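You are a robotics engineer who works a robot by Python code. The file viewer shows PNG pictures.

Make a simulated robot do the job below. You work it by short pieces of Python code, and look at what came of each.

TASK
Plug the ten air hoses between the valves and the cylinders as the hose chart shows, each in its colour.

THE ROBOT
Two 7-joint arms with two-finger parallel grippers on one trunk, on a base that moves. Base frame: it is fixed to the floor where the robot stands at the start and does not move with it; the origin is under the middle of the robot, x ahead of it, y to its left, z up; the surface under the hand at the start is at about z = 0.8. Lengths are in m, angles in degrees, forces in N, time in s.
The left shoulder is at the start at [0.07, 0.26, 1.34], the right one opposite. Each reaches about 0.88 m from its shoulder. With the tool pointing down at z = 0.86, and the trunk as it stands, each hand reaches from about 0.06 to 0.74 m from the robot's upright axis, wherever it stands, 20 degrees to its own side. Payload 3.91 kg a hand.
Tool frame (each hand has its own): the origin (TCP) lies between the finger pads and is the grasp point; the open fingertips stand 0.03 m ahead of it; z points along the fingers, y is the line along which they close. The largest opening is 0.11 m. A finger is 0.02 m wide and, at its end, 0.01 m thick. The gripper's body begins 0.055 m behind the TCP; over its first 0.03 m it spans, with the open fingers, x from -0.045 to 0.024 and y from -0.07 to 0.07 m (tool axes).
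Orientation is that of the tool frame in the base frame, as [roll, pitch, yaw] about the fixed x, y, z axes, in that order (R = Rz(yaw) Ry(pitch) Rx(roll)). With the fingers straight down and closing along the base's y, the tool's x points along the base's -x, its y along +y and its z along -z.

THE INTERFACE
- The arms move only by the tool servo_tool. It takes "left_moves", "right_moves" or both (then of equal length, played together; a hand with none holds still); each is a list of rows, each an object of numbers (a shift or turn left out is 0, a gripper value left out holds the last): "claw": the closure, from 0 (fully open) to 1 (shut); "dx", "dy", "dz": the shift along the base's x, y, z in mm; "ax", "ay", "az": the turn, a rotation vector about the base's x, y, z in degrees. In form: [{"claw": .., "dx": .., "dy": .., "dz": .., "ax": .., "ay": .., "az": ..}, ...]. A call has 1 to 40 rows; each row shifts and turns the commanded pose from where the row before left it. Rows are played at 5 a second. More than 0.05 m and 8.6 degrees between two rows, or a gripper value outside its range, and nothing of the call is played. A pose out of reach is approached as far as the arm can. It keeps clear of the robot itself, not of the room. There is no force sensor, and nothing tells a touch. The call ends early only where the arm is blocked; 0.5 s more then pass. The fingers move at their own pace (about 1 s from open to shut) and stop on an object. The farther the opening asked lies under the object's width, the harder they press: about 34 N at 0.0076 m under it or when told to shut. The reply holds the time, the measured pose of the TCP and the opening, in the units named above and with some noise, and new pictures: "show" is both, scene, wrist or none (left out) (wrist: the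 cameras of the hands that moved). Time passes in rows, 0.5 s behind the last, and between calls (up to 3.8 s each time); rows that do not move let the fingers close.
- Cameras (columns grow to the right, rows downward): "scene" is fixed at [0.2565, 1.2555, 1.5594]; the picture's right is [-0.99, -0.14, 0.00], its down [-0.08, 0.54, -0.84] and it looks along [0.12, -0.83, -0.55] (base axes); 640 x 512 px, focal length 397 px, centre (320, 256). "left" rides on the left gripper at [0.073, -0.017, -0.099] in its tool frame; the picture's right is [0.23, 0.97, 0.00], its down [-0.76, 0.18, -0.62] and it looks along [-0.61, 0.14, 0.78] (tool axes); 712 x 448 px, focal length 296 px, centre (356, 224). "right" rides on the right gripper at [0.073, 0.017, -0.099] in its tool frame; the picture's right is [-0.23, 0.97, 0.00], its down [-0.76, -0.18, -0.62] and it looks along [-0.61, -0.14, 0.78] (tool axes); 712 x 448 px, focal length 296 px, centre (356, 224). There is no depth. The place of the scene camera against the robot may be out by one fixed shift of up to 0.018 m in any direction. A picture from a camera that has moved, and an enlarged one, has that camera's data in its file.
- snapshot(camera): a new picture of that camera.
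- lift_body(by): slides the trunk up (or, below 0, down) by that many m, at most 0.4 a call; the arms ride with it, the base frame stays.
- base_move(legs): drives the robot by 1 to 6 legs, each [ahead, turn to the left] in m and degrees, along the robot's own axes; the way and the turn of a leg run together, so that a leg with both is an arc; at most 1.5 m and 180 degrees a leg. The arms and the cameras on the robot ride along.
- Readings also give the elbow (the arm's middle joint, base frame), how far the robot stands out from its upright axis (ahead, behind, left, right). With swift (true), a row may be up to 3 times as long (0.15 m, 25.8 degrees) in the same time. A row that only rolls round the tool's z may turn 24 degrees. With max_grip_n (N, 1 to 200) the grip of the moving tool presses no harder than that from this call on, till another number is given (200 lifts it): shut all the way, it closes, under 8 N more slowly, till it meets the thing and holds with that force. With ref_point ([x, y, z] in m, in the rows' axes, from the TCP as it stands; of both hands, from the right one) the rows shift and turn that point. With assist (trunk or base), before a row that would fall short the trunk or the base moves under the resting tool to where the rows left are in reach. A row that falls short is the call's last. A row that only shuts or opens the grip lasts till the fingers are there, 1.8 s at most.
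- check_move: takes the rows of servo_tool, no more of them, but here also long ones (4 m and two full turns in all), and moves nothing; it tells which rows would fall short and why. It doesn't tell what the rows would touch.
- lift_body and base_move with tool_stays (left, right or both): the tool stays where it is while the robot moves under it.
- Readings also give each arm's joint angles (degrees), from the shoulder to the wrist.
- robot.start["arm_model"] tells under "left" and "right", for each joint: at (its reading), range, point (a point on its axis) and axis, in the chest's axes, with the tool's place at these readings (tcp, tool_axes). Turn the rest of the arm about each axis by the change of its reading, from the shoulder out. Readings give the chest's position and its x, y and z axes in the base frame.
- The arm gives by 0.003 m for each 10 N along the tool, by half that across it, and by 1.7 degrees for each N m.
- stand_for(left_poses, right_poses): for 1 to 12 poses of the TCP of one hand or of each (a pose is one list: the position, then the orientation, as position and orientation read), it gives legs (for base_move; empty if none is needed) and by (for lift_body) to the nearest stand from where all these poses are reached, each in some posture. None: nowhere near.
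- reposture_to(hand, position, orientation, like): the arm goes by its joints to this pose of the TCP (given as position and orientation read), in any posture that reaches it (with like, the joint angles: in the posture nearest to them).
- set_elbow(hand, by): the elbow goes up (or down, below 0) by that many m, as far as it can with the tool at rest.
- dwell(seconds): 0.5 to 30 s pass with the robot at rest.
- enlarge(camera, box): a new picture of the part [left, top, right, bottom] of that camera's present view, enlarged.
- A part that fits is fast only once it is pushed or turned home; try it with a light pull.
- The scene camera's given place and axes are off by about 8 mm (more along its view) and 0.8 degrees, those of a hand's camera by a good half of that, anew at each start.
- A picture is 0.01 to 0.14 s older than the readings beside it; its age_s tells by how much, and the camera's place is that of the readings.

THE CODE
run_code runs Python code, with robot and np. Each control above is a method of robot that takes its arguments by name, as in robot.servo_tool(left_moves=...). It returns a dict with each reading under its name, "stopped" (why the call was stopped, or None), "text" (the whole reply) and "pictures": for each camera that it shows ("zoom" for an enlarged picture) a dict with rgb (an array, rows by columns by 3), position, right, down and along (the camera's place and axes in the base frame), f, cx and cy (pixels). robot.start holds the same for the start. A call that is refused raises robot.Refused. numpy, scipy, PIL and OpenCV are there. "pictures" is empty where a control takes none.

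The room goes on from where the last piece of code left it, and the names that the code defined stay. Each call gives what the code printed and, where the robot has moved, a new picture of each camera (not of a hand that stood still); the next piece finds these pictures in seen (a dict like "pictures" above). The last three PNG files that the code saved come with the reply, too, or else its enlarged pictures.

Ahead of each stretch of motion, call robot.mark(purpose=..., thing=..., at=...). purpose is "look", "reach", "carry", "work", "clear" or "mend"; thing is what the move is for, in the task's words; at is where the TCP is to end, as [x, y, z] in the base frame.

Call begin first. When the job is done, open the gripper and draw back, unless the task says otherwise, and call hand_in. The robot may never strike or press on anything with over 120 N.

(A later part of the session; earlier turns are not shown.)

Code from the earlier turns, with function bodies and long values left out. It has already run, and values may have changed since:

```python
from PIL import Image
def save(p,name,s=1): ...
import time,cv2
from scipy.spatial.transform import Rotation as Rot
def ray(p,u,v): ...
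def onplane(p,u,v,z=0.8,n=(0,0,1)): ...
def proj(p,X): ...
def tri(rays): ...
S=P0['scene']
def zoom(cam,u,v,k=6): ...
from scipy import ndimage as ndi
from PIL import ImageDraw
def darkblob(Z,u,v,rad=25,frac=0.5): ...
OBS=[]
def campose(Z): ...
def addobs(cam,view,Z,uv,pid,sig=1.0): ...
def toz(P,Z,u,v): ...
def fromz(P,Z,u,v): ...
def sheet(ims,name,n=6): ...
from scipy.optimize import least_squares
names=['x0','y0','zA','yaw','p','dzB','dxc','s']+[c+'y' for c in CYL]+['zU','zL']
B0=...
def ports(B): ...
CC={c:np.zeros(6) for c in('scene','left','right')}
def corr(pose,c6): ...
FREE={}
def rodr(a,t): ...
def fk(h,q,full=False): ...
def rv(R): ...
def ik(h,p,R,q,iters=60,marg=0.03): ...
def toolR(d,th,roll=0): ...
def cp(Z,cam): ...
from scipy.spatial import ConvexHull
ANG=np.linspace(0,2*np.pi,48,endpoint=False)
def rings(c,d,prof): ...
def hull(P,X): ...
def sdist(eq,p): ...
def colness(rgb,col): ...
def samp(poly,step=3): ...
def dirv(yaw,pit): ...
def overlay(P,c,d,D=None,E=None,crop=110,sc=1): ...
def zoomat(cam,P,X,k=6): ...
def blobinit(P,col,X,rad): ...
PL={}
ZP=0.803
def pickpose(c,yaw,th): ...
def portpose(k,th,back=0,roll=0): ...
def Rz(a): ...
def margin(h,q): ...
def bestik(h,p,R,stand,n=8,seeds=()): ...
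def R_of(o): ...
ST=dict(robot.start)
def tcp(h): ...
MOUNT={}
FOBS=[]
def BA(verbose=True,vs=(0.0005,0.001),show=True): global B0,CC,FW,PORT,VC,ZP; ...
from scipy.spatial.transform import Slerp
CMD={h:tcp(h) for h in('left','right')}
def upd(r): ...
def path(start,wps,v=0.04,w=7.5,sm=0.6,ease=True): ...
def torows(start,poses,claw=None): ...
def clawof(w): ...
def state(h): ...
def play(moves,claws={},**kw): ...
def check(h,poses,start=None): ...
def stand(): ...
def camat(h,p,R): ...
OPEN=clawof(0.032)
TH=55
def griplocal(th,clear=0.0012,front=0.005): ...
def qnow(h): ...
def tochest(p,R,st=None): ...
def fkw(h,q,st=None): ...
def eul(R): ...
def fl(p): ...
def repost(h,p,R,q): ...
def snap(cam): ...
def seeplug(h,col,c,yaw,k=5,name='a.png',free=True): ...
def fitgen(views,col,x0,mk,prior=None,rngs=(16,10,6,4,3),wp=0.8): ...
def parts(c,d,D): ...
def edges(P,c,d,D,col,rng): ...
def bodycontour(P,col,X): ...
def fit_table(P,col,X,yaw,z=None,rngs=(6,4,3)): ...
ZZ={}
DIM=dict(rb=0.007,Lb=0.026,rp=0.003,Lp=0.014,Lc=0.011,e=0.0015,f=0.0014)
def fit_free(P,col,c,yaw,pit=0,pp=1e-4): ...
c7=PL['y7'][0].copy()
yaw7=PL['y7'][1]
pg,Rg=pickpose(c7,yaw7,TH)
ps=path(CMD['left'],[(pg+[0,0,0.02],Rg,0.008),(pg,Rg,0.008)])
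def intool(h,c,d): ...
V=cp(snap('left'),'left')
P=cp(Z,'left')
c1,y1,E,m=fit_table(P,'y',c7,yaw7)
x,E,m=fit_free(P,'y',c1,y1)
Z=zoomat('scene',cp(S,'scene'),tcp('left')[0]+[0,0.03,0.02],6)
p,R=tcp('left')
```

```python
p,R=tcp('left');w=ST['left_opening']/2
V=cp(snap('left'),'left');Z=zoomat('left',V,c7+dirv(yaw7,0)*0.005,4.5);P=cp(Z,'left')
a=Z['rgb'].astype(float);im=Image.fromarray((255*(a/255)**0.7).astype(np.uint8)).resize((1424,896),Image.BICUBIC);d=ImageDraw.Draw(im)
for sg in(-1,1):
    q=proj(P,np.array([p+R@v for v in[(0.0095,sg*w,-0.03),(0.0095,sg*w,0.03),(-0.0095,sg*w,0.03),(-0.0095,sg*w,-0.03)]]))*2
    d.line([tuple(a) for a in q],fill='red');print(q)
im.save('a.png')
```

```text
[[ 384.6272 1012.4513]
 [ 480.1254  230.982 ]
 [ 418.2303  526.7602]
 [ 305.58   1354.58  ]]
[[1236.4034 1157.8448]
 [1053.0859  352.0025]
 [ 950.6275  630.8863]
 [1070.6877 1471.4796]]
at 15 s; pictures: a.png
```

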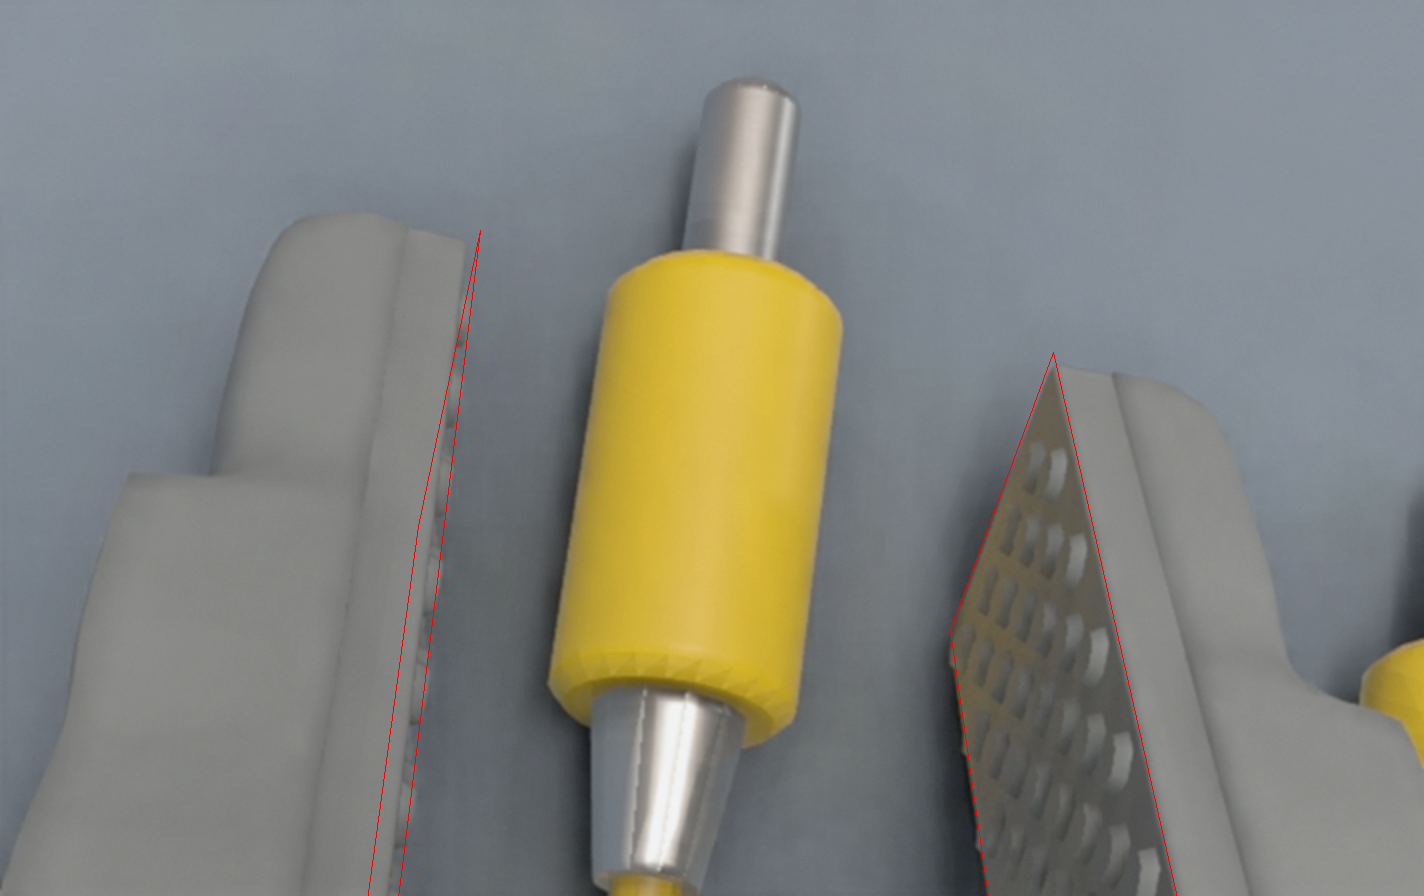

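```python
p,R=tcp('left');cpn,cR=campose(Z);print('mount now',R.T@(cpn-p),MOUNT['left'][0],np.degrees(rv((R.T@cR).T@MOUNT['left'][1])))
for sx,sg,(u,v) in[(1,-1,(466,241)),(1,1,(1055,364)),(-1,1,(949,645))]:
    FOBS.append(('left',sx,sg*ST['left_opening']/2,((u/2-Z['cx'])/Z['f'],(v/2-Z['cy'])/Z['f']),2.0/Z['f']))
ims=[]
for k,col in(('y7','y'),('b7','b'),('b8','b')):
    Z2=zoomat('left',V,FREE['T'+k]+dirv(PL[k][1],0)*0.005,4);P2=cp(Z2,'left')
    c1,y1,E,m=fit_table(P2,col,FREE['T'+k],PL[k][1]);x,E,m=fit_free(P2,col,c1,y1);print(k,x[:3],np.degrees(x[3:]),m)
    ims.append(overlay(P2,x[:3],dirv(x[3],0),DIM,E,150))
    if k!='b7': addobs('left',2,Z2,proj(P2,x[:3]),'T'+k,1.5)
sheet(ims,'a.png')
import inspect
FW=np.array([0.0095,0.03,0.0005])
def BA(verbose=True,vs=(0.0005,0.001)):
    global B0,CC,PORT,VC,FW,ZP
    views=sorted({(o['cam'],o['view']) for o in OBS if o['cam']!='scene'},key=str)
    pk=ports(B0)
    fr=sorted({o['id'] for o in OBS if o['id'] not in pk})
    for k in fr:
        if k not in FREE:
            rs=[]
            for o in OBS:
                if o['id']==k:
                    p,R=corr(o['pose'],CC[o['cam']]);d=R@np.array([*o['xy'],1]);rs.append((p,d/np.linalg.norm(d)))
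            FREE[k]=tri(rs)[0]
    x0=np.concatenate([[B0[n] for n in names]]+[CC[c] for c in('scene','left','right')]+[np.zeros(6*len(views))]+[FREE[k] for k in fr]+[FW])
    nb=len(names)
    def unpack(x):
        B=dict(zip(names,x[:nb]));C={c:x[nb+6*i:nb+6*i+6] for i,c in enumerate(('scene','left','right'))}
        V={v:x[nb+18+6*i:nb+24+6*i] for i,v in enumerate(views)}
        o=nb+18+6*len(views);F={k:x[o+3*i:o+3*i+3] for i,k in enumerate(fr)}
        return B,C,V,F
    def res(x):
        B,C,V,F=unpack(x);pt=ports(B);pt.update(F);r=[];cache={}
        for o in OBS:
            key=(o['cam'],o['view'])
            if key not in cache:
                ps=corr(o['pose'],C[o['cam']])
                if key in V: ps=corr(ps,V[key])
                cache[key]=ps
            p,R=cache[key];q=R.T@(pt[o['id']]-p)
            r+=[(q[0]/q[2]-o['xy'][0])/o['sig'],(q[1]/q[2]-o['xy'][1])/o['sig']]
        M={h:corr(MOUNT[h],C[h]) for h in MOUNT}
        for h,sx,y,xy,sg in FOBS:
            p,R=M[h];q=R.T@(np.array([sx*x[-3],y+np.sign(y)*x[-1],x[-2]])-p);r+=[(q[0]/q[2]-xy[0])/sg,(q[1]/q[2]-xy[1])/sg]
        r+=[(x[-3]-0.01)/0.001,(x[-2]-0.03)/0.001]
        r+=list(C['scene']/np.array([.012,.012,.015,.01,.01,.01]))
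        for c in('left','right'): r+=list(C[c]/np.array([.003,.003,.005,.006,.006,.006]))
        for v in views: r+=list(V[v]/np.array([vs[0]]*3+[vs[1]]*3))
        tz=[F[k][2] for k in fr if k.startswith('T')]
        if tz: r+=[(z-np.mean(tz))/0.0003 for z in tz]
        return np.array(r)
    s=least_squares(res,x0,x_scale='jac')
    B0,CC,VC,F=unpack(s.x);FREE.update(F);PORT=ports(B0);FW=s.x[-3:]
    ZP=float(np.mean([F[k][2] for k in fr if k.startswith('T')]))
    sd=np.sqrt(np.diag(np.linalg.pinv(s.jac.T@s.jac)))
    if verbose:
        n=2*len(OBS);w=int(np.abs(s.fun[:n]).argmax())//2
        print('rms %.2f max %.2f'%(np.sqrt(np.mean(s.fun[:n]**2)),np.abs(s.fun[:n]).max()),OBS[w]['cam'],OBS[w]['view'],OBS[w]['id'],'fing',np.round(s.fun[n:n+2*len(FOBS)],1),FW,'ZP %.4f'%ZP)
        print(' '.join('%s=%.4f(%.1f)'%(n,B0[n],sd[i]*1000) for i,n in enumerate(names)))
        for i,c in enumerate(('scene','left','right')): print(c,np.round(CC[c][:3]*1000,1),np.round(np.degrees(CC[c][3:]),2),'sd',np.round(sd[nb+6*i:nb+6*i+3]*1000,1),np.round(np.degrees(sd[nb+6*i+3:nb+6*i+6]),2))
    return s
s=BA();print({k:np.round(v*1000,1) for k,v in VC.items()})
```

```text
mount now [ 0.0728 -0.0161 -0.0973] [ 0.0737 -0.0167 -0.0985] [0.0696 0.2482 0.0077]
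y7 [ 0.484  -0.2368  0.8025] [-74.5189   0.    ] 0.2374687743870027
b7 [ 0.6161 -0.1778  0.8036] [71.2755 -0.0001] 0.2198135512492415
b8 [ 0.5706 -0.1625  0.8037] [71.2791 -0.0001] 0.08167663441616216
rms 0.14 max 0.46 left 2 Ty7 fing [ 0.2 -0.5 -0.5  0.9  0.   0.7 -0.4  0.5 -0.2  0.  -0.3 -0.8 -0.   0.2
  0.2  0.8  0.3 -0.4 -0.4  0.1  0.5 -1.3] [0.0097 0.0305 0.0008] ZP 0.8049
x0=0.6514(0.8) y0=0.2354(0.5) zA=0.9229(1.2) yaw=-0.0223(1.5) p=0.0521(0.1) dzB=0.0551(0.3) dxc=-0.0000(0.2) s=0.0901(0.4) LIFTy=0.4688(1.6) CLAMPy=0.2385(1.8) PUSHy=0.0085(2.1) STOPy=0.5289(1.0) GATEy=-0.0520(0.6) zU=1.0883(1.1) zL=0.9179(1.2)
scene [-0.6  5.8 10.7] [-0.06  0.59  0.37] sd [3.1 1.7 2.8] [0.06 0.12 0.15]
left [-4.3 -1.7 -4.5] [ 0.07 -0.27 -0.1 ] sd [0.3 0.6 0.8] [0.16 0.11 0.07]
right [-4.5 -0.  -1.5] [ 0.71 -0.   -0.09] sd [0.3 0.6 0.7] [0.11 0.08 0.08]
{('left', 0): array([-0. ,  0.3, -0.1, -0.3, -0. , -0.1]), ('left', 1): array([ 0.1, -0.8, -0.1,  0.6,  0. , -0.1]), ('left', 2): array([ 0.1,  0.6,  0.1, -0.4,  0.1, -0. ]), ('right', 0): array([ 0.2, -0.3,  0.1,  0.4,  0.2, -0.4])}
at 15 s; pictures: a.png
```

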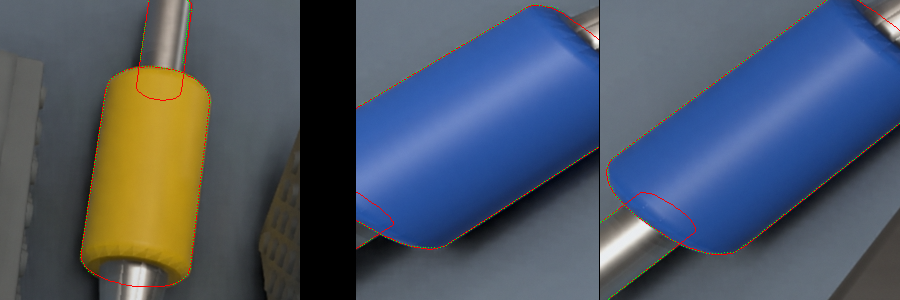

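```python
def mountnow(h):
    Z=snap(h);p,R=tcp(h);c,M=campose(Z);return R.T@(c-p)*1000,np.degrees(rv(R.T@M@MOUNT[h][1].T))
print('right',mountnow('right'),MOUNT['right'][0]*1000)
print('left',mountnow('left'),MOUNT['left'][0]*1000)
R_=Rot.from_rotvec(np.radians([0.24,-0.11,0.06])).as_matrix()@pickpose(FREE['Ty7'],np.radians(-73.3),TH)[1]
c,M=campose(ZZ['y7'][0]);print('left pre',R_.T@(c-[0.4754,-0.1998,0.8714])*1000,np.degrees(rv(R_.T@M@MOUNT['left'][1].T)))
for h in('left','right'):
    p,R,P_=fkw(h,qnow(h),(ST['chest position'][0],ST['chest position'][1],0,ST['chest position'][2]));print(h,'fk-reading',(p-tcp(h)[0])*1000,np.degrees(rv(R@tcp(h)[1].T)))
print(ST['chest position'],ST['chest axes'],ST['robot x, y, heading'])
```

```text
right (array([ 72.5   ,  16.1197, -98.0475]), array([-0.2106,  0.0952, -0.0308])) [ 73.6003  16.4435 -98.3431]
left (array([ 72.7521, -16.1198, -97.3282]), array([ 0.1779, -0.1133,  0.1485])) [ 73.6709 -16.7286 -98.5   ]
left pre [ 71.6075 -15.8425 -98.6063] [-0.004  -0.0947  0.1196]
left fk-reading [-1.542  -0.7532 -0.9488] [ 0.0538 -0.0461  0.0491]
right fk-reading [-1.053   0.8415 -0.8265] [ 0.0555 -0.0595 -0.0898]
[-0.0008, 0.0011, 1.3394] [[1.0, 0.0001, 0.0005], [-0.0001, 1.0, -0.0004], [-0.0005, 0.0004, 1.0]] [0.0015, 0.0018, 0.2]
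at 15 s; pictures: none, as the robot has not moved
```

```python
def vtcp(h,Z=None):
    Z=Z or snap(h);c,M=campose(Z);M=Rot.from_matrix(M).as_matrix();R=M@MOUNT[h][1].T;return c-R@MOUNT[h][0],R
pv,Rv=vtcp('left');print(pv,tcp('left')[0])
P=cp(Z,'left');c1,y1,E,m=fit_table(P,'y',c7,yaw7);x,E,m=fit_free(P,'y',c1,y1)
print('plug',x[:3],np.degrees(x[3]),'in tool',Rv.T@(x[:3]-pv),Rv.T@dirv(x[3],0))
print('corner',[pv+Rv@np.array([-0.01,sg*0.016,FW[1]]) for sg in(-1,1)])
```

```text
[ 0.4776 -0.2144  0.8242] [ 0.4776 -0.2141  0.8258]
plug [ 0.4842 -0.2362  0.8044] -74.4673486040788 in tool [-0.0034 -0.0005  0.0301] [ 0.5666 -0.0027  0.824 ]
corner [array([ 0.4982, -0.2289,  0.7987]), array([ 0.4674, -0.2374,  0.7986])]
at 15 s; pictures: none, as the robot has not moved
```

```python
def shift(h,d,n=1,claw=None,**kw):
    p,R=CMD[h];d=np.array(d,float);return play({h:[(p+d*(i+1)/n,R) for i in range(n)]},{h:claw},**kw)
shift('left',[0,0,0.0035])
pv,Rv=vtcp('left');print(pv)
Z=zoom('left',362,190,4.5);P=cp(Z,'left');c1,y1,E,m=fit_table(P,'y',c7,yaw7);x,E,m=fit_free(P,'y',c1,y1)
print('plug',x[:3],np.degrees(x[3]),'in tool',Rv.T@(x[:3]-pv),Rv.T@dirv(x[3],0))
print('corner',[pv+Rv@np.array([-0.01,sg*0.016,FW[1]]) for sg in(-1,1)],mountnow('left'))
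overlay(P,x[:3],dirv(x[3],x[4]),DIM,E,None).save('a.png')
```

```text
t=15.6 left p=[ 0.4778 -0.2143  0.8259] err_mm=[ 0.3 -0.   0.7] err_deg=[-0.19 -0.05  0.02] open=0.0316 q=[45.6, -5.7, -93.8, 56.3, -11.9, -6.4, -130.4] elbow=[0.3357, 0.1904, 1.0768] chest=1.34
["left joints allow a turn about the tool's z of: [90.0, -100.0]"]
[ 0.4766 -0.2135  0.8247]
plug [ 0.483  -0.2351  0.8047] -74.57247242388563 in tool [-0.0035 -0.0004  0.0299] [ 0.5723 -0.0018  0.8201]
corner [array([ 0.4972, -0.2279,  0.799 ]), array([ 0.4664, -0.2363,  0.799 ])] (array([ 72.2774, -15.598 , -98.5599]), array([ 0.0128, -0.1101,  0.1549]))
at 16 s; pictures: scene, a.png
```

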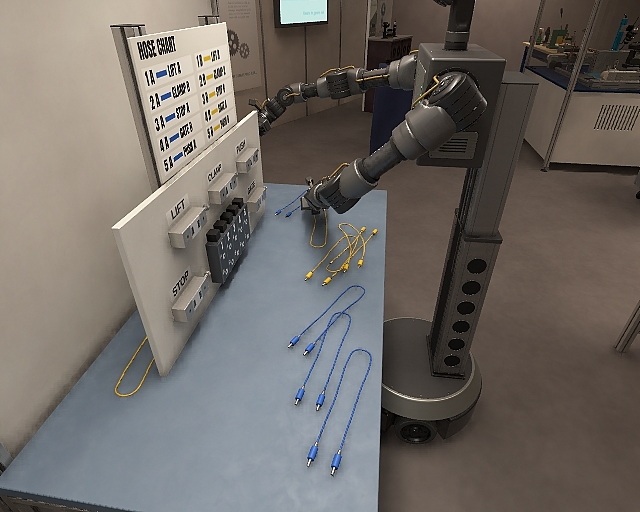

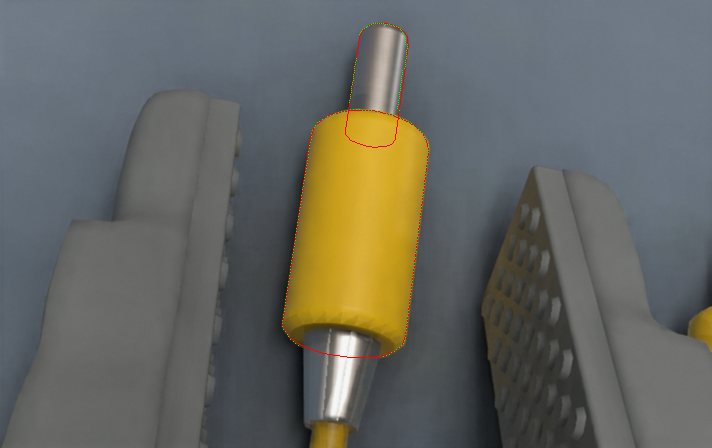

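```python
G_pre=(Rv.T@(x[:3]-pv),Rv.T@dirv(x[3],0))
def grip(h,c):
    r=upd(robot.servo_tool(**{h+'_moves':[dict(claw=float(c))]}));print(r['stopped'],state(h))
grip('left',1.0)
def toolcam(h,Z):
    mp,mR=corr(MOUNT[h],CC[h]);o={k:Z[k] for k in('rgb','f','cx','cy')};o.update(position=mp,right=mR[:,0],down=mR[:,1],along=mR[:,2]);return o
def fingermask(P,w,grow=0.0004):
    m=np.zeros(P['rgb'].shape[:2],np.uint8)
    for sg in(-1,1):
        X=np.array([(x,sg*y,z) for x in(-0.0097-grow,0.0097+grow) for y in(w/2-grow,w/2+0.012) for z in(-0.05,0.0305+grow)])
        cv2.fillConvexPoly(m,np.round(hull(P,X)[0]).astype(np.int32),1)
    return ndi.binary_dilation(m>0,iterations=2)
def inhand(h,col,G,name='a.png',k=5,pp=0.004,ps=0.0015,rngs=(10,6,4,3),Z=None):
    Pt=camat(h,np.zeros(3),np.eye(3));u=proj(Pt,G[0]+G[1]*0.006);Z=Z or zoom(h,u[0],u[1],k);P=toolcam(h,Z)
    P['occ']=fingermask(P,0.014)
    a0=np.arctan2(G[1][2],G[1][0])
    mk=lambda x:(x[:3],np.array([np.cos(x[3])*np.cos(x[4]),np.sin(x[4]),np.sin(x[3])*np.cos(x[4])]),DIM)
    c0=np.array(G[0]);c0[1]=YC[h]
    x,E,m=fitgen([P],col,[*c0,a0,0],mk,prior=lambda x:np.r_[(x[:3]-c0)/ps,(x[3]-a0)/pp,x[4]/0.01],rngs=rngs,wp=0.5)
    print('in hand',np.round(x[:3]*1000,2),'pitch %.2f yaw %.2f med %.2f'%(*np.degrees(x[3:]),m),[len(e) for e in E[0]],'moved',np.round((x[:3]-G[0])*1000,2))
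    if name: overlay(P,*mk(x),E[0],None).save(name)
    return mk(x)[:2],Z
YC=dict(left=0.0,right=0.0)
G,Zg=inhand('left','y',G_pre)
```

```text
None t=16.3 left p=[ 0.4773 -0.215   0.8256] err_mm=[-0.2 -0.7  0.4] err_deg=[-0.19 -0.05  0.02] open=0.0124 q=[45.5, -5.8, -93.8, 56.4, -11.9, -6.5, -130.4] elbow=[0.3357, 0.1904, 1.0768] chest=1.3401
in hand [-3.85  0.49 30.31] pitch 55.27 yaw -0.52 med 0.45 [63, 97] moved [-0.35  0.84  0.38]
at 16 s; pictures: scene, left, a.png
```

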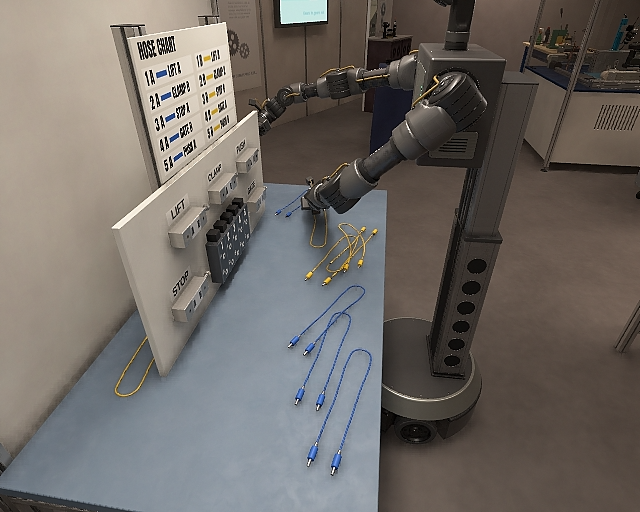

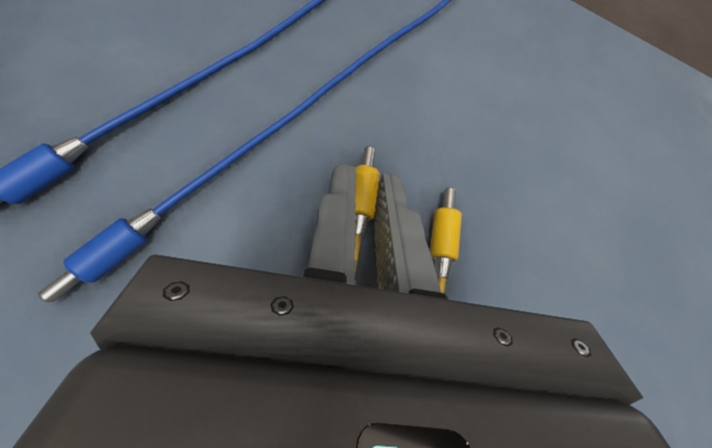

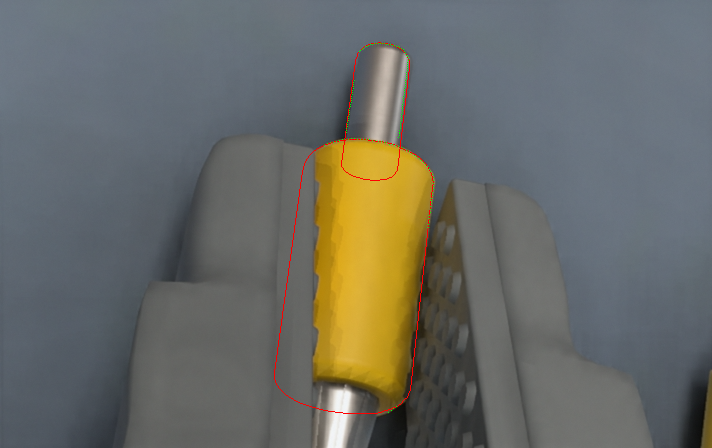

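```python
def alignR(G,roll=0):
    # tool orientation that puts the held plug's axis on the ports' axis, fingers closing level
    d=dirv(B0['yaw'],0);a=G[1]/np.linalg.norm(G[1]);b=np.array([0,1.,0]);b-=a*(a@b);b/=np.linalg.norm(b)
    yw=-np.cross([0,0,1.],d)
    return rodr(d,np.radians(roll))@np.stack([d,yw,np.cross(d,yw)],1)@np.stack([a,b,np.cross(a,b)],1).T
def tipof(G): return G[0]+G[1]*0.027
def standoff(k,G,gap,roll=0):
    R=alignR(G,roll);return PORT[k]-dirv(B0['yaw'],0)*gap-R@tipof(G),R
DB=dirv(B0['yaw'],0)
pe,Re=standoff('4B',G,0.012);print(pe,eul(Re))
p0,R0_=CMD['left'];sl=Slerp([0,1],Rot.from_matrix([R0_,Re]))
ps=path(CMD['left'],[(p0+[0,0,0.06],R0_,0.025),(np.array([0.53,0.03,0.92]),sl(0.65).as_matrix()),(pe-DB*0.04+[0,0,0.005],Re),(pe,Re,0.02)],sm=0.8)
c=check('left',ps);print(len(ps),c)
if c.startswith('every'):
    robot.mark(purpose='carry',thing='yellow air hose plug to valve port 4B',at=fl(pe))
    play({'left':ps})
```

```text
[0.5885 0.1854 0.8882] [180.0, -55.26710128871403, -1.8036140150080633]
18 every row is in reach
t=20.3 left p=[0.5892 0.1842 0.889 ] err_mm=[ 0.7 -1.2  0.8] err_deg=[-0.46 -0.12 -0.05] open=0.0124 q=[36.9, 32.9, -81.1, 96.5, 25.0, -57.1, -120.2] elbow=[0.2725, 0.4403, 1.0759] chest=1.3399
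["left joints allow a turn about the tool's z of: [130.0, -200.0]"]
at 20 s; pictures: scene, left
```

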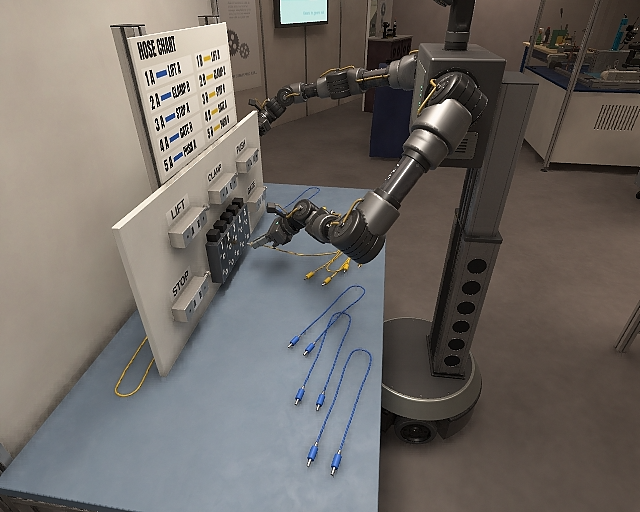

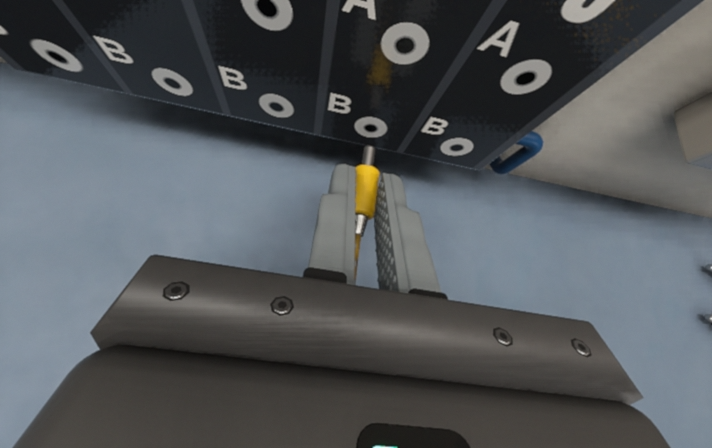

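```python
def circle_port(k,r=0.0037):
    d=DB;a=np.cross([0,0,1.],d);return PORT[k]+np.outer(np.cos(ANG),a)*r+np.outer(np.sin(ANG),[0,0,1.])*r
def findport(Z,P,k,off=np.zeros(2)):
    # dark disc nearest to the predicted place, of about the predicted size; refined by an edge fit
    el=proj(P,circle_port(k));u=el.mean(0)+off;area=ConvexHull(el).volume;rad=np.abs(el-el.mean(0)).max()
    g=ndi.gaussian_filter(Z['rgb'].astype(float).mean(2),0.8);H,W=g.shape;n=int(rad*2.2+25)
    x0,x1,y0,y1=max(int(u[0])-n,0),min(int(u[0])+n,W),max(int(u[1])-n,0),min(int(u[1])+n,H)
    if x1-x0<10 or y1-y0<10: return None
    sub=g[y0:y1,x0:x1];lo,hi=np.percentile(sub,1),np.percentile(sub,92);best=None
    for fr in(0.12,0.2,0.3,0.45):
        lab,m=ndi.label(sub<lo+(hi-lo)*fr)
        for i,slc in enumerate(ndi.find_objects(lab)):
            ys,xs=np.nonzero(lab[slc]==i+1)
            if not 0.5*area<len(xs)<1.5*area: continue
            xs=xs+slc[1].start;ys=ys+slc[0].start
            if xs.min()==0 or ys.min()==0 or xs.max()==sub.shape[1]-1 or ys.max()==sub.shape[0]-1: continue
            C=np.cov(xs,ys);fill=len(xs)/(4*np.pi*np.sqrt(max(np.linalg.det(C),1e-9)))
            C0=np.cov(el.T)/2;sh=np.linalg.eigvals(np.linalg.solve(C0,C)).real;
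            if fill<0.985 or sh.max()/sh.min()>1.35: continue
            c=np.array([xs.mean()+x0+.5,ys.mean()+y0+.5]);sc=abs(np.log(len(xs)/area/0.95))
            if best is None or sc<best[0]: best=(sc,c,len(xs)/area)
    if best is None: return None
    return best[1]-(el.mean(0)-proj(P,PORT[k])),best[2]
def seeports(h,view=None,name='b.png',keys=None):
    V0=snap(h);V=cp(V0,h);out=[];ims=[]
    for k in keys or PORT:
        if (PORT[k]-V['position'])@V['along']<0.03: continue
        el=proj(V,circle_port(k))
        if el[:,0].min()<1 or el[:,0].max()>711 or el[:,1].min()<1 or el[:,1].max()>300: continue
        Z=zoomat(h,V,PORT[k],6);P=cp(Z,h);f=findport(Z,P,k)
        u=proj(P,PORT[k]) if f is None else f[0]
        im=Image.fromarray(Z['rgb']);d=ImageDraw.Draw(im)
        if f is not None:
            out.append((k,Z,f[0]));el=proj(P,circle_port(k))-proj(P,PORT[k])+u-.5;d.line([tuple(a) for a in np.r_[el,el[:1]]],fill='red')
            if view is not None: addobs(h,view,Z,f[0],k,1.0)
        im=im.crop((int(u[0])-80,int(u[1])-70,int(u[0])+80,int(u[1])+70));ImageDraw.Draw(im).text((2,2),k,fill='lime');ims.append(im)
    if name and ims: sheet(ims,name,5)
    return V0,out
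def pnp(h,V0,out,rs=0.003):
    # true tool pose against the board model, from the ports in view
    pv,Rv=vtcp(h,V0);mp,mR=corr(MOUNT[h],CC[h]);c0=pv+Rv@mp;M0=Rv@mR
    def res(x):
        M=Rot.from_rotvec(x[3:]).as_matrix()@M0;r=[]
        for k,Z,u in out:
            q=M.T@(PORT[k]-c0-x[:3]);r+=[(Z['cx']+Z['f']*q[0]/q[2]-u[0])/1.2,(Z['cy']+Z['f']*q[1]/q[2]-u[1])/1.2]
        return np.r_[r,x[:3]/PNPS,x[3:]/rs]
    s=least_squares(res,np.zeros(6),x_scale=1e-3);x=s.x;M=Rot.from_rotvec(x[3:]).as_matrix()@M0;R=M@mR.T
    print('pnp n=%d'%len(out),[k for k,_,_ in out],'shift mm',np.round(x[:3]*1000,2),'rot',np.round(np.degrees(x[3:]),2),'res max %.1f'%(np.abs(s.fun[:-6]).max()*1.2 if out else 0))
    return c0+x[:3]-R@mp,R
PNPS=0.002
G2,Zg=inhand('left','y',G)
V0,out=seeports('left',view=3)
pt,Rt=pnp('left',V0,out)
print('tip-port mm',(pt+Rt@tipof(G2)-PORT['4B'])*1000,'axis',Rt@G2[1])
s=BA()
DB=dirv(B0['yaw'],0)
pt,Rt=pnp('left',V0,out)
```

```text
in hand [-3.09  0.04 29.08] pitch 55.01 yaw 0.42 med 0.23 [68, 113] moved [ 0.76 -0.45 -1.23]
pnp n=7 ['1B', '2B', '3B', '4A', '4B', '5A', '5B'] shift mm [ 0.77  0.31 -0.91] rot [ 0.04  0.   -0.05] res max 0.5
tip-port mm [-12.8271  -0.4141   0.9607] axis [ 0.9991 -0.0414  0.0058]
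rms 0.17 max 0.53 left 3 5A fing [ 0.3 -0.4 -0.4  1.   0.   0.7 -0.4  0.5 -0.2 -0.1 -0.3 -0.8 -0.   0.2
  0.2  0.8  0.2 -0.4 -0.3  0.1  0.5 -1.3] [0.0097 0.0306 0.0008] ZP 0.8055
x0=0.6507(0.6) y0=0.2352(0.4) zA=0.9237(0.9) yaw=-0.0218(1.2) p=0.0520(0.1) dzB=0.0550(0.1) dxc=-0.0001(0.2) s=0.0899(0.4) LIFTy=0.4677(1.4) CLAMPy=0.2377(1.6) PUSHy=0.0079(2.1) STOPy=0.5281(0.7) GATEy=-0.0519(0.5) zU=1.0885(0.9) zL=0.9188(0.9)
scene [ 0.9  5.6 12.8] [-0.05  0.53  0.43] sd [2.6 1.6 2.1] [0.06 0.11 0.13]
left [-4.2 -1.7 -4.5] [ 0.08 -0.31 -0.09] sd [0.2 0.5 0.7] [0.1  0.06 0.06]
right [-4.6 -0.1 -1.6] [ 0.69  0.01 -0.1 ] sd [0.3 0.5 0.6] [0.1  0.08 0.07]
pnp n=7 ['1B', '2B', '3B', '4A', '4B', '5A', '5B'] shift mm [ 0.21  0.09 -0.31] rot [ 0.01 -0.   -0.03] res max 0.5
at 20 s; pictures: a.png, b.png
```

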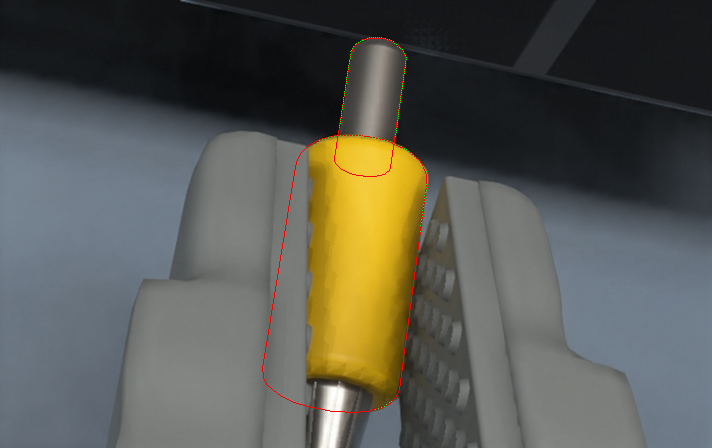

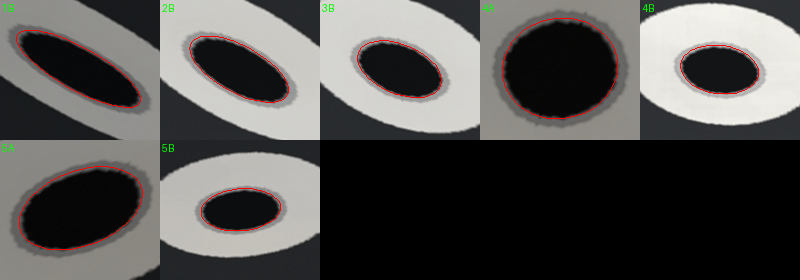

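```python
def inhand(h,col,G,name='a.png',k=5,pp=0.002,ph=0.00005,rngs=(10,6,4,3),Z=None):
    Pt=camat(h,np.zeros(3),np.eye(3));u=proj(Pt,G[0]+G[1]*0.006);Z=Z or zoom(h,u[0],u[1],k);P=toolcam(h,Z)
    P['occ']=fingermask(P,0.014)
    a0=np.arctan2(G[1][2],G[1][0]);up=np.array([np.sin(a0),0,-np.cos(a0)])
    mk=lambda x:(x[:3],np.array([np.cos(x[3])*np.cos(x[4]),np.sin(x[4]),np.sin(x[3])*np.cos(x[4])]),DIM)
    c0=np.array(G[0]);c0[1]=YC[h]
    x,E,m=fitgen([P],col,[*c0,a0,0],mk,prior=lambda x:np.r_[(x[:3]-c0)/0.002,(x[:3]-c0)@up/ph,(x[3]-a0)/pp,x[4]/0.003],rngs=rngs,wp=0.6)
    print('in hand',np.round(x[:3]*1000,2),'pitch %.2f yaw %.2f med %.2f'%(*np.degrees(x[3:]),m),[len(e) for e in E[0]],'moved',np.round((x[:3]-G[0])*1000,2))
    if name: overlay(P,*mk(x),E[0],None).save(name)
    return mk(x)[:2],Z
YC['left']=0.0003
G2,Zg=inhand('left','y',G_pre,name=None)
def inspath(h,k,G,pt,Rt,depth=0.014,step=0.004,roll=0):
    # rows from the measured pose (pt,Rt), expressed as commanded poses
    Rw=alignR(G,roll);pc,Rc_=CMD[h];dR=Rw@Rt.T;tip=pt+Rt@tipof(G);gap=(PORT[k]-tip)@DB
    print('tip-port mm',np.round((tip-PORT[k])*1000,2),'turn',np.round(np.degrees(rv(dR)),2))
    def at(g): return (pc+(PORT[k]-DB*g-Rw@tipof(G))-pt,dR@Rc_)
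    gs=[max(min(gap-0.002,gap*0.75),0.004),0.004];n=int(np.ceil((0.004+depth)/step));gs+=list(np.linspace(0.004,-depth,n+1)[1:])
    return [at(g) for g in gs]
ps=inspath('left','4B',G2,pt,Rt)
robot.mark(purpose='work',thing='push the yellow plug into valve port 4B',at=fl(ps[-1][0]))
play({'left':ps})
def seated(h,k,G,view=None,name='a.png'):
    V0,out=seeports(h,view=view,name=None,keys=[q for q in PORT if q!=k and q not in DONE]);pt,Rt=pnp(h,V0,out)
    print('tip-port mm (rigid)',np.round((pt+Rt@tipof(G)-PORT[k])*1000,2))
    return pt,Rt
DONE=set()
pt,Rt=seated('left','4B',G2,view=4)
G3,Z=inhand('left','y',G2)
save(zoomat('scene',cp(S,'scene'),PORT['4B'],6),'b.png',1.5)
```

```text
in hand [-3.46  0.26 29.96] pitch 54.94 yaw 0.13 med 0.29 [65, 112] moved [0.04 0.61 0.03]
tip-port mm [-12.19  -0.57  -0.09] turn [0.43 0.39 0.8 ]
t=22.0 left p=[0.6113 0.182  0.8892] err_mm=[-3.5 -2.8  0.5] err_deg=[-0.02 -0.03 -0.03] open=0.0124 q=[37.8, 31.0, -77.9, 92.5, 19.1, -56.8, -117.8] elbow=[0.2849, 0.4286, 1.0752] chest=1.3397
["left joints allow a turn about the tool's z of: [140.0, -180.0]"]
pnp n=7 ['1B', '2B', '3A', '3B', '4A', '5A', '5B'] shift mm [ 0.62  0.12 -0.64] rot [-0.09 -0.03 -0.01] res max 0.5
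tip-port mm (rigid) [ 9.41 -0.46 -0.87]
in hand [-3.51  0.28 29.88] pitch 54.98 yaw -0.13 med 0.27 [65, 35] moved [-0.05  0.03 -0.08]
at 22 s; pictures: scene, left, a.png, b.png
```

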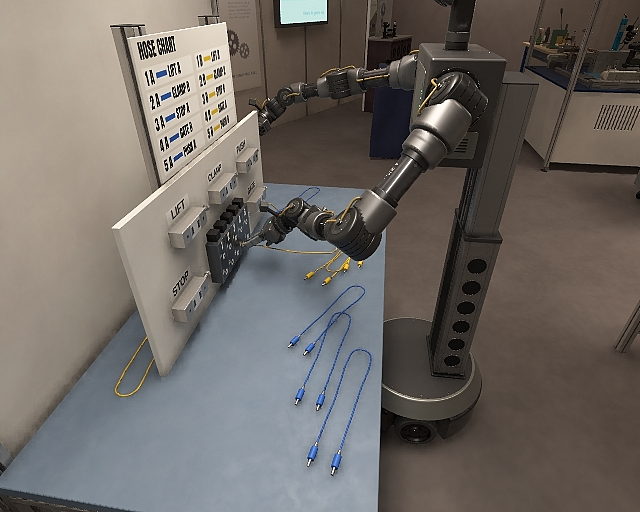

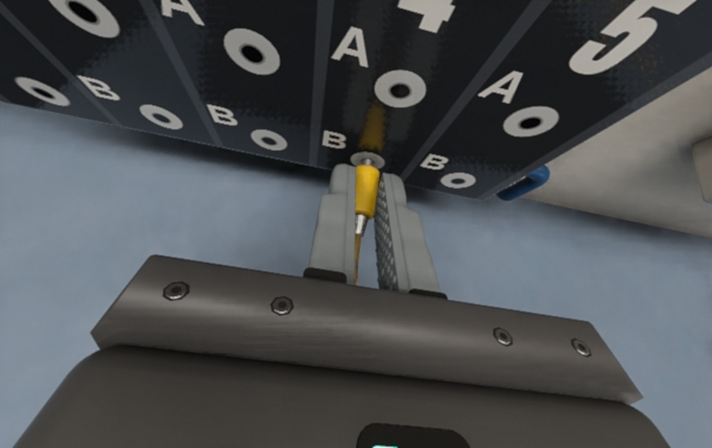

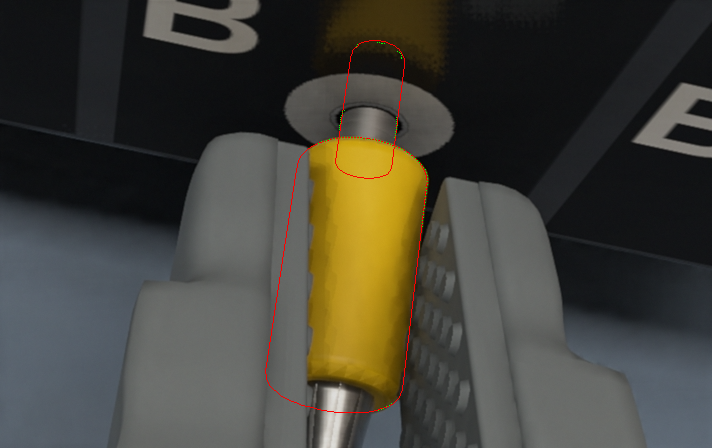

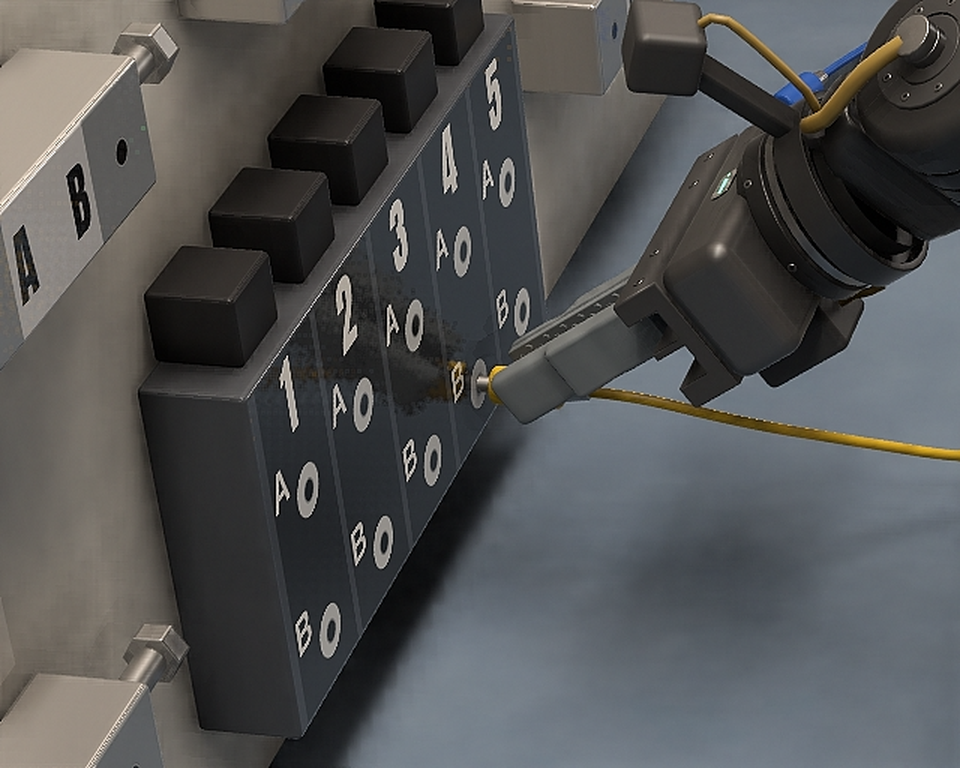

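```python
shift('left',DB*0.004,2)
pt,Rt=seated('left','4B',G2)
G3,Z=inhand('left','y',G2)
```

```text
t=22.7 left p=[0.613  0.1846 0.8894] err_mm=[-5.8 -0.2  0.7] err_deg=[-0.01  0.17 -0.23] open=0.0125 q=[37.9, 30.8, -77.5, 92.1, 18.2, -56.7, -117.4] elbow=[0.2819, 0.4268, 1.0727] chest=1.3407
["left joints allow a turn about the tool's z of: [140.0, -180.0]"]
pnp n=8 ['1B', '2A', '2B', '3A', '3B', '4A', '5A', '5B'] shift mm [-0.49 -0.51  0.96] rot [-0.02 -0.01  0.01] res max 0.6
tip-port mm (rigid) [10.69 -0.6  -0.89]
in hand [-3.52  0.2  29.87] pitch 54.94 yaw -0.06 med 0.26 [66, 24] moved [-0.06 -0.06 -0.09]
at 23 s; pictures: scene, a.png
```

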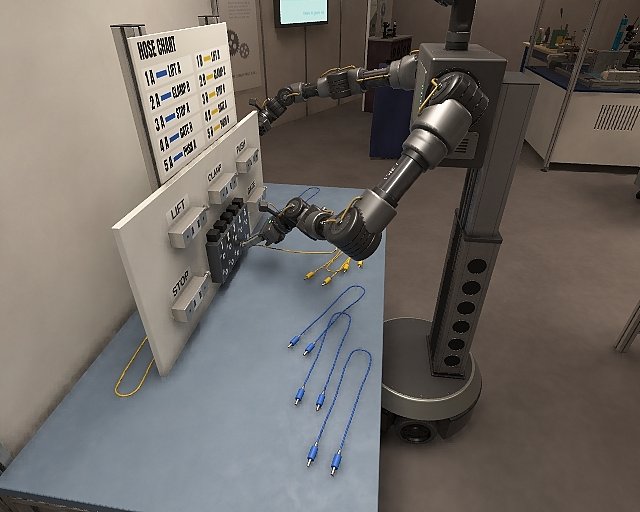

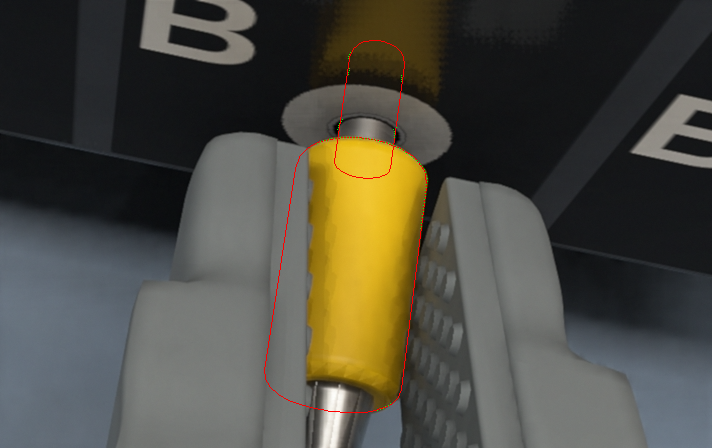

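```python
shift('left',DB*0.003,2)
pt,Rt=seated('left','4B',G2)
G3,Z=inhand('left','y',G2)
```

```text
t=23.2 left p=[0.6164 0.1825 0.8891] err_mm=[-5.4 -2.2  0.4] err_deg=[-0.01  0.17 -0.23] open=0.0125 q=[38.1, 30.6, -77.2, 91.4, 17.8, -56.2, -117.2] elbow=[0.2872, 0.4288, 1.0735] chest=1.34
["left joints allow a turn about the tool's z of: [140.0, -180.0]"]
pnp n=8 ['1B', '2A', '2B', '3A', '3B', '4A', '5A', '5B'] shift mm [0.2  0.73 0.2 ] rot [-0.08 -0.    0.1 ] res max 0.7
tip-port mm (rigid) [14.89 -0.7  -0.95]
in hand [-3.53  0.19 29.85] pitch 54.94 yaw 0.01 med 0.24 [67, 1] moved [-0.07 -0.07 -0.11]
at 23 s; pictures: scene, left, a.png
```

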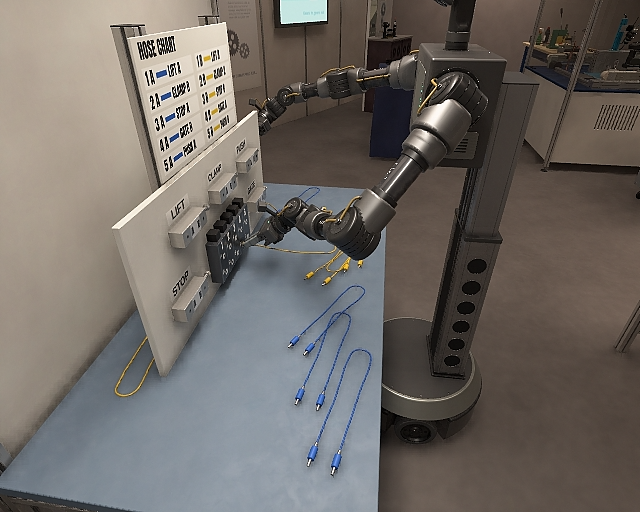

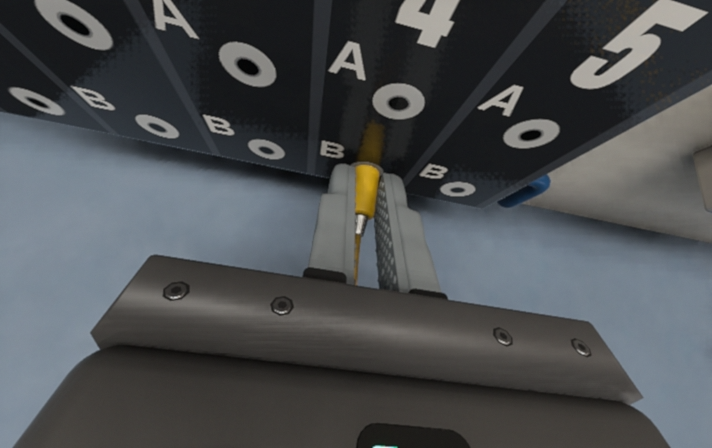

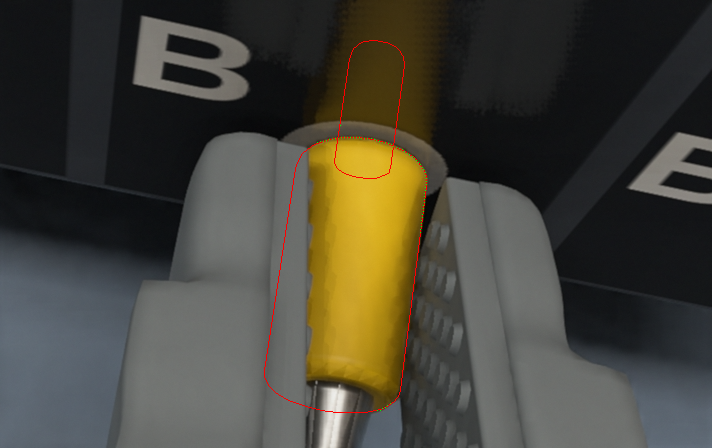

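```python
robot.mark(purpose='work',thing='light pull on the yellow plug in valve port 4B',at=fl(CMD['left'][0]-DB*0.0088))
shift('left',-DB*0.0088,2)
pt,Rt=seated('left','4B',G2)
G3,Z=inhand('left','y',G2)
save(zoom('scene',310,235,4),'b.png',1.3)
```

```text
t=23.9 left p=[0.6163 0.1826 0.8888] err_mm=[ 3.3 -2.3  0.1] err_deg=[-0.14 -0.43  0.01] open=0.0125 q=[38.0, 30.9, -78.2, 92.0, 19.7, -56.2, -117.9] elbow=[0.2853, 0.4254, 1.0795] chest=1.3399
["left joints allow a turn about the tool's z of: [140.0, -190.0]"]
pnp n=8 ['1B', '2A', '2B', '3A', '3B', '4A', '5A', '5B'] shift mm [ 0.37 -0.04  0.43] rot [-0.07 -0.02  0.1 ] res max 0.7
tip-port mm (rigid) [14.9  -0.68 -0.89]
in hand [-3.53  0.19 29.85] pitch 54.94 yaw 0.00 med 0.24 [66, 0] moved [-0.07 -0.07 -0.11]
at 24 s; pictures: scene, a.png, b.png
```

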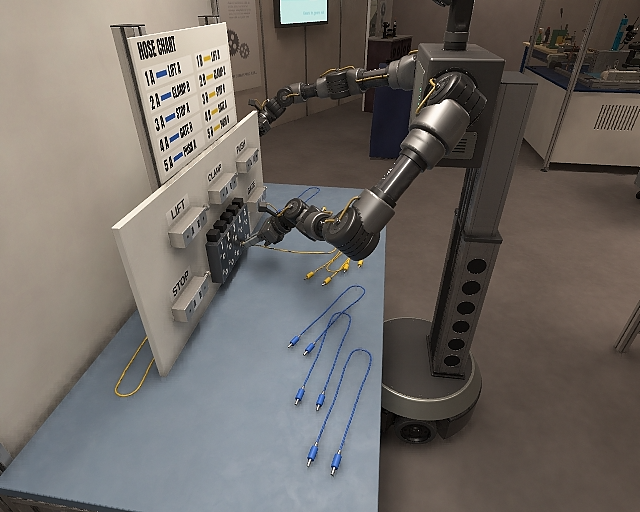

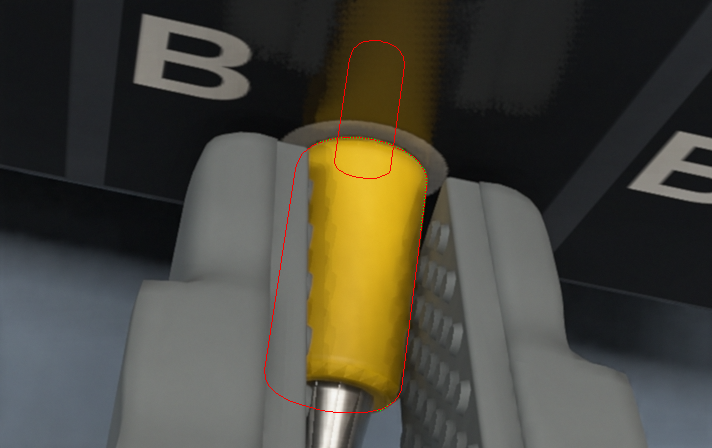

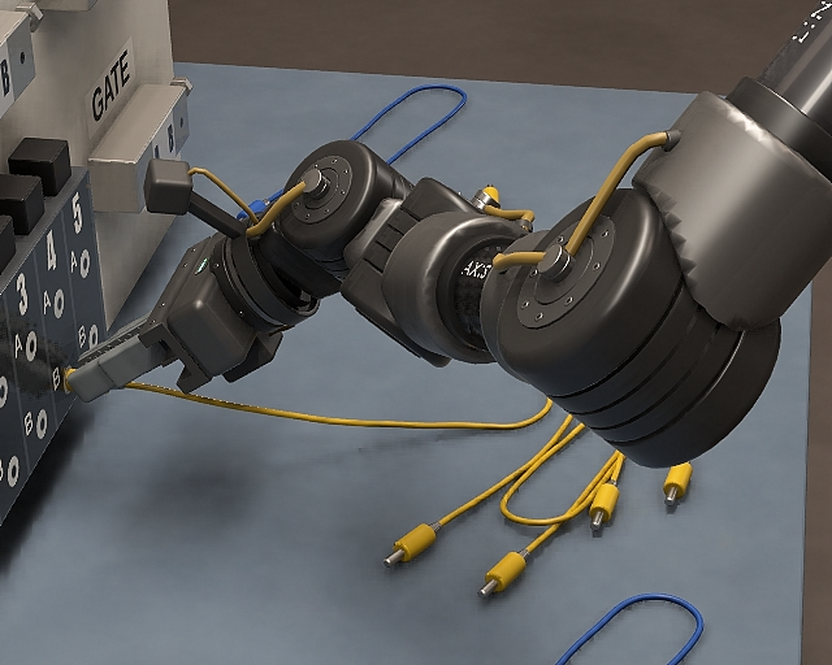

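```python
DONE.add('4B')
Sc=cp(S,'scene');Z=zoom('scene',324,209,6);save(Z,'a.png',1.5);P=cp(Z,'scene')
print(proj(P,FREE['Ty8'])*1.5)
save(snap('right'),'b.png')
```

```text
[481.2564 379.8885]
at 24 s; pictures: a.png, b.png
```

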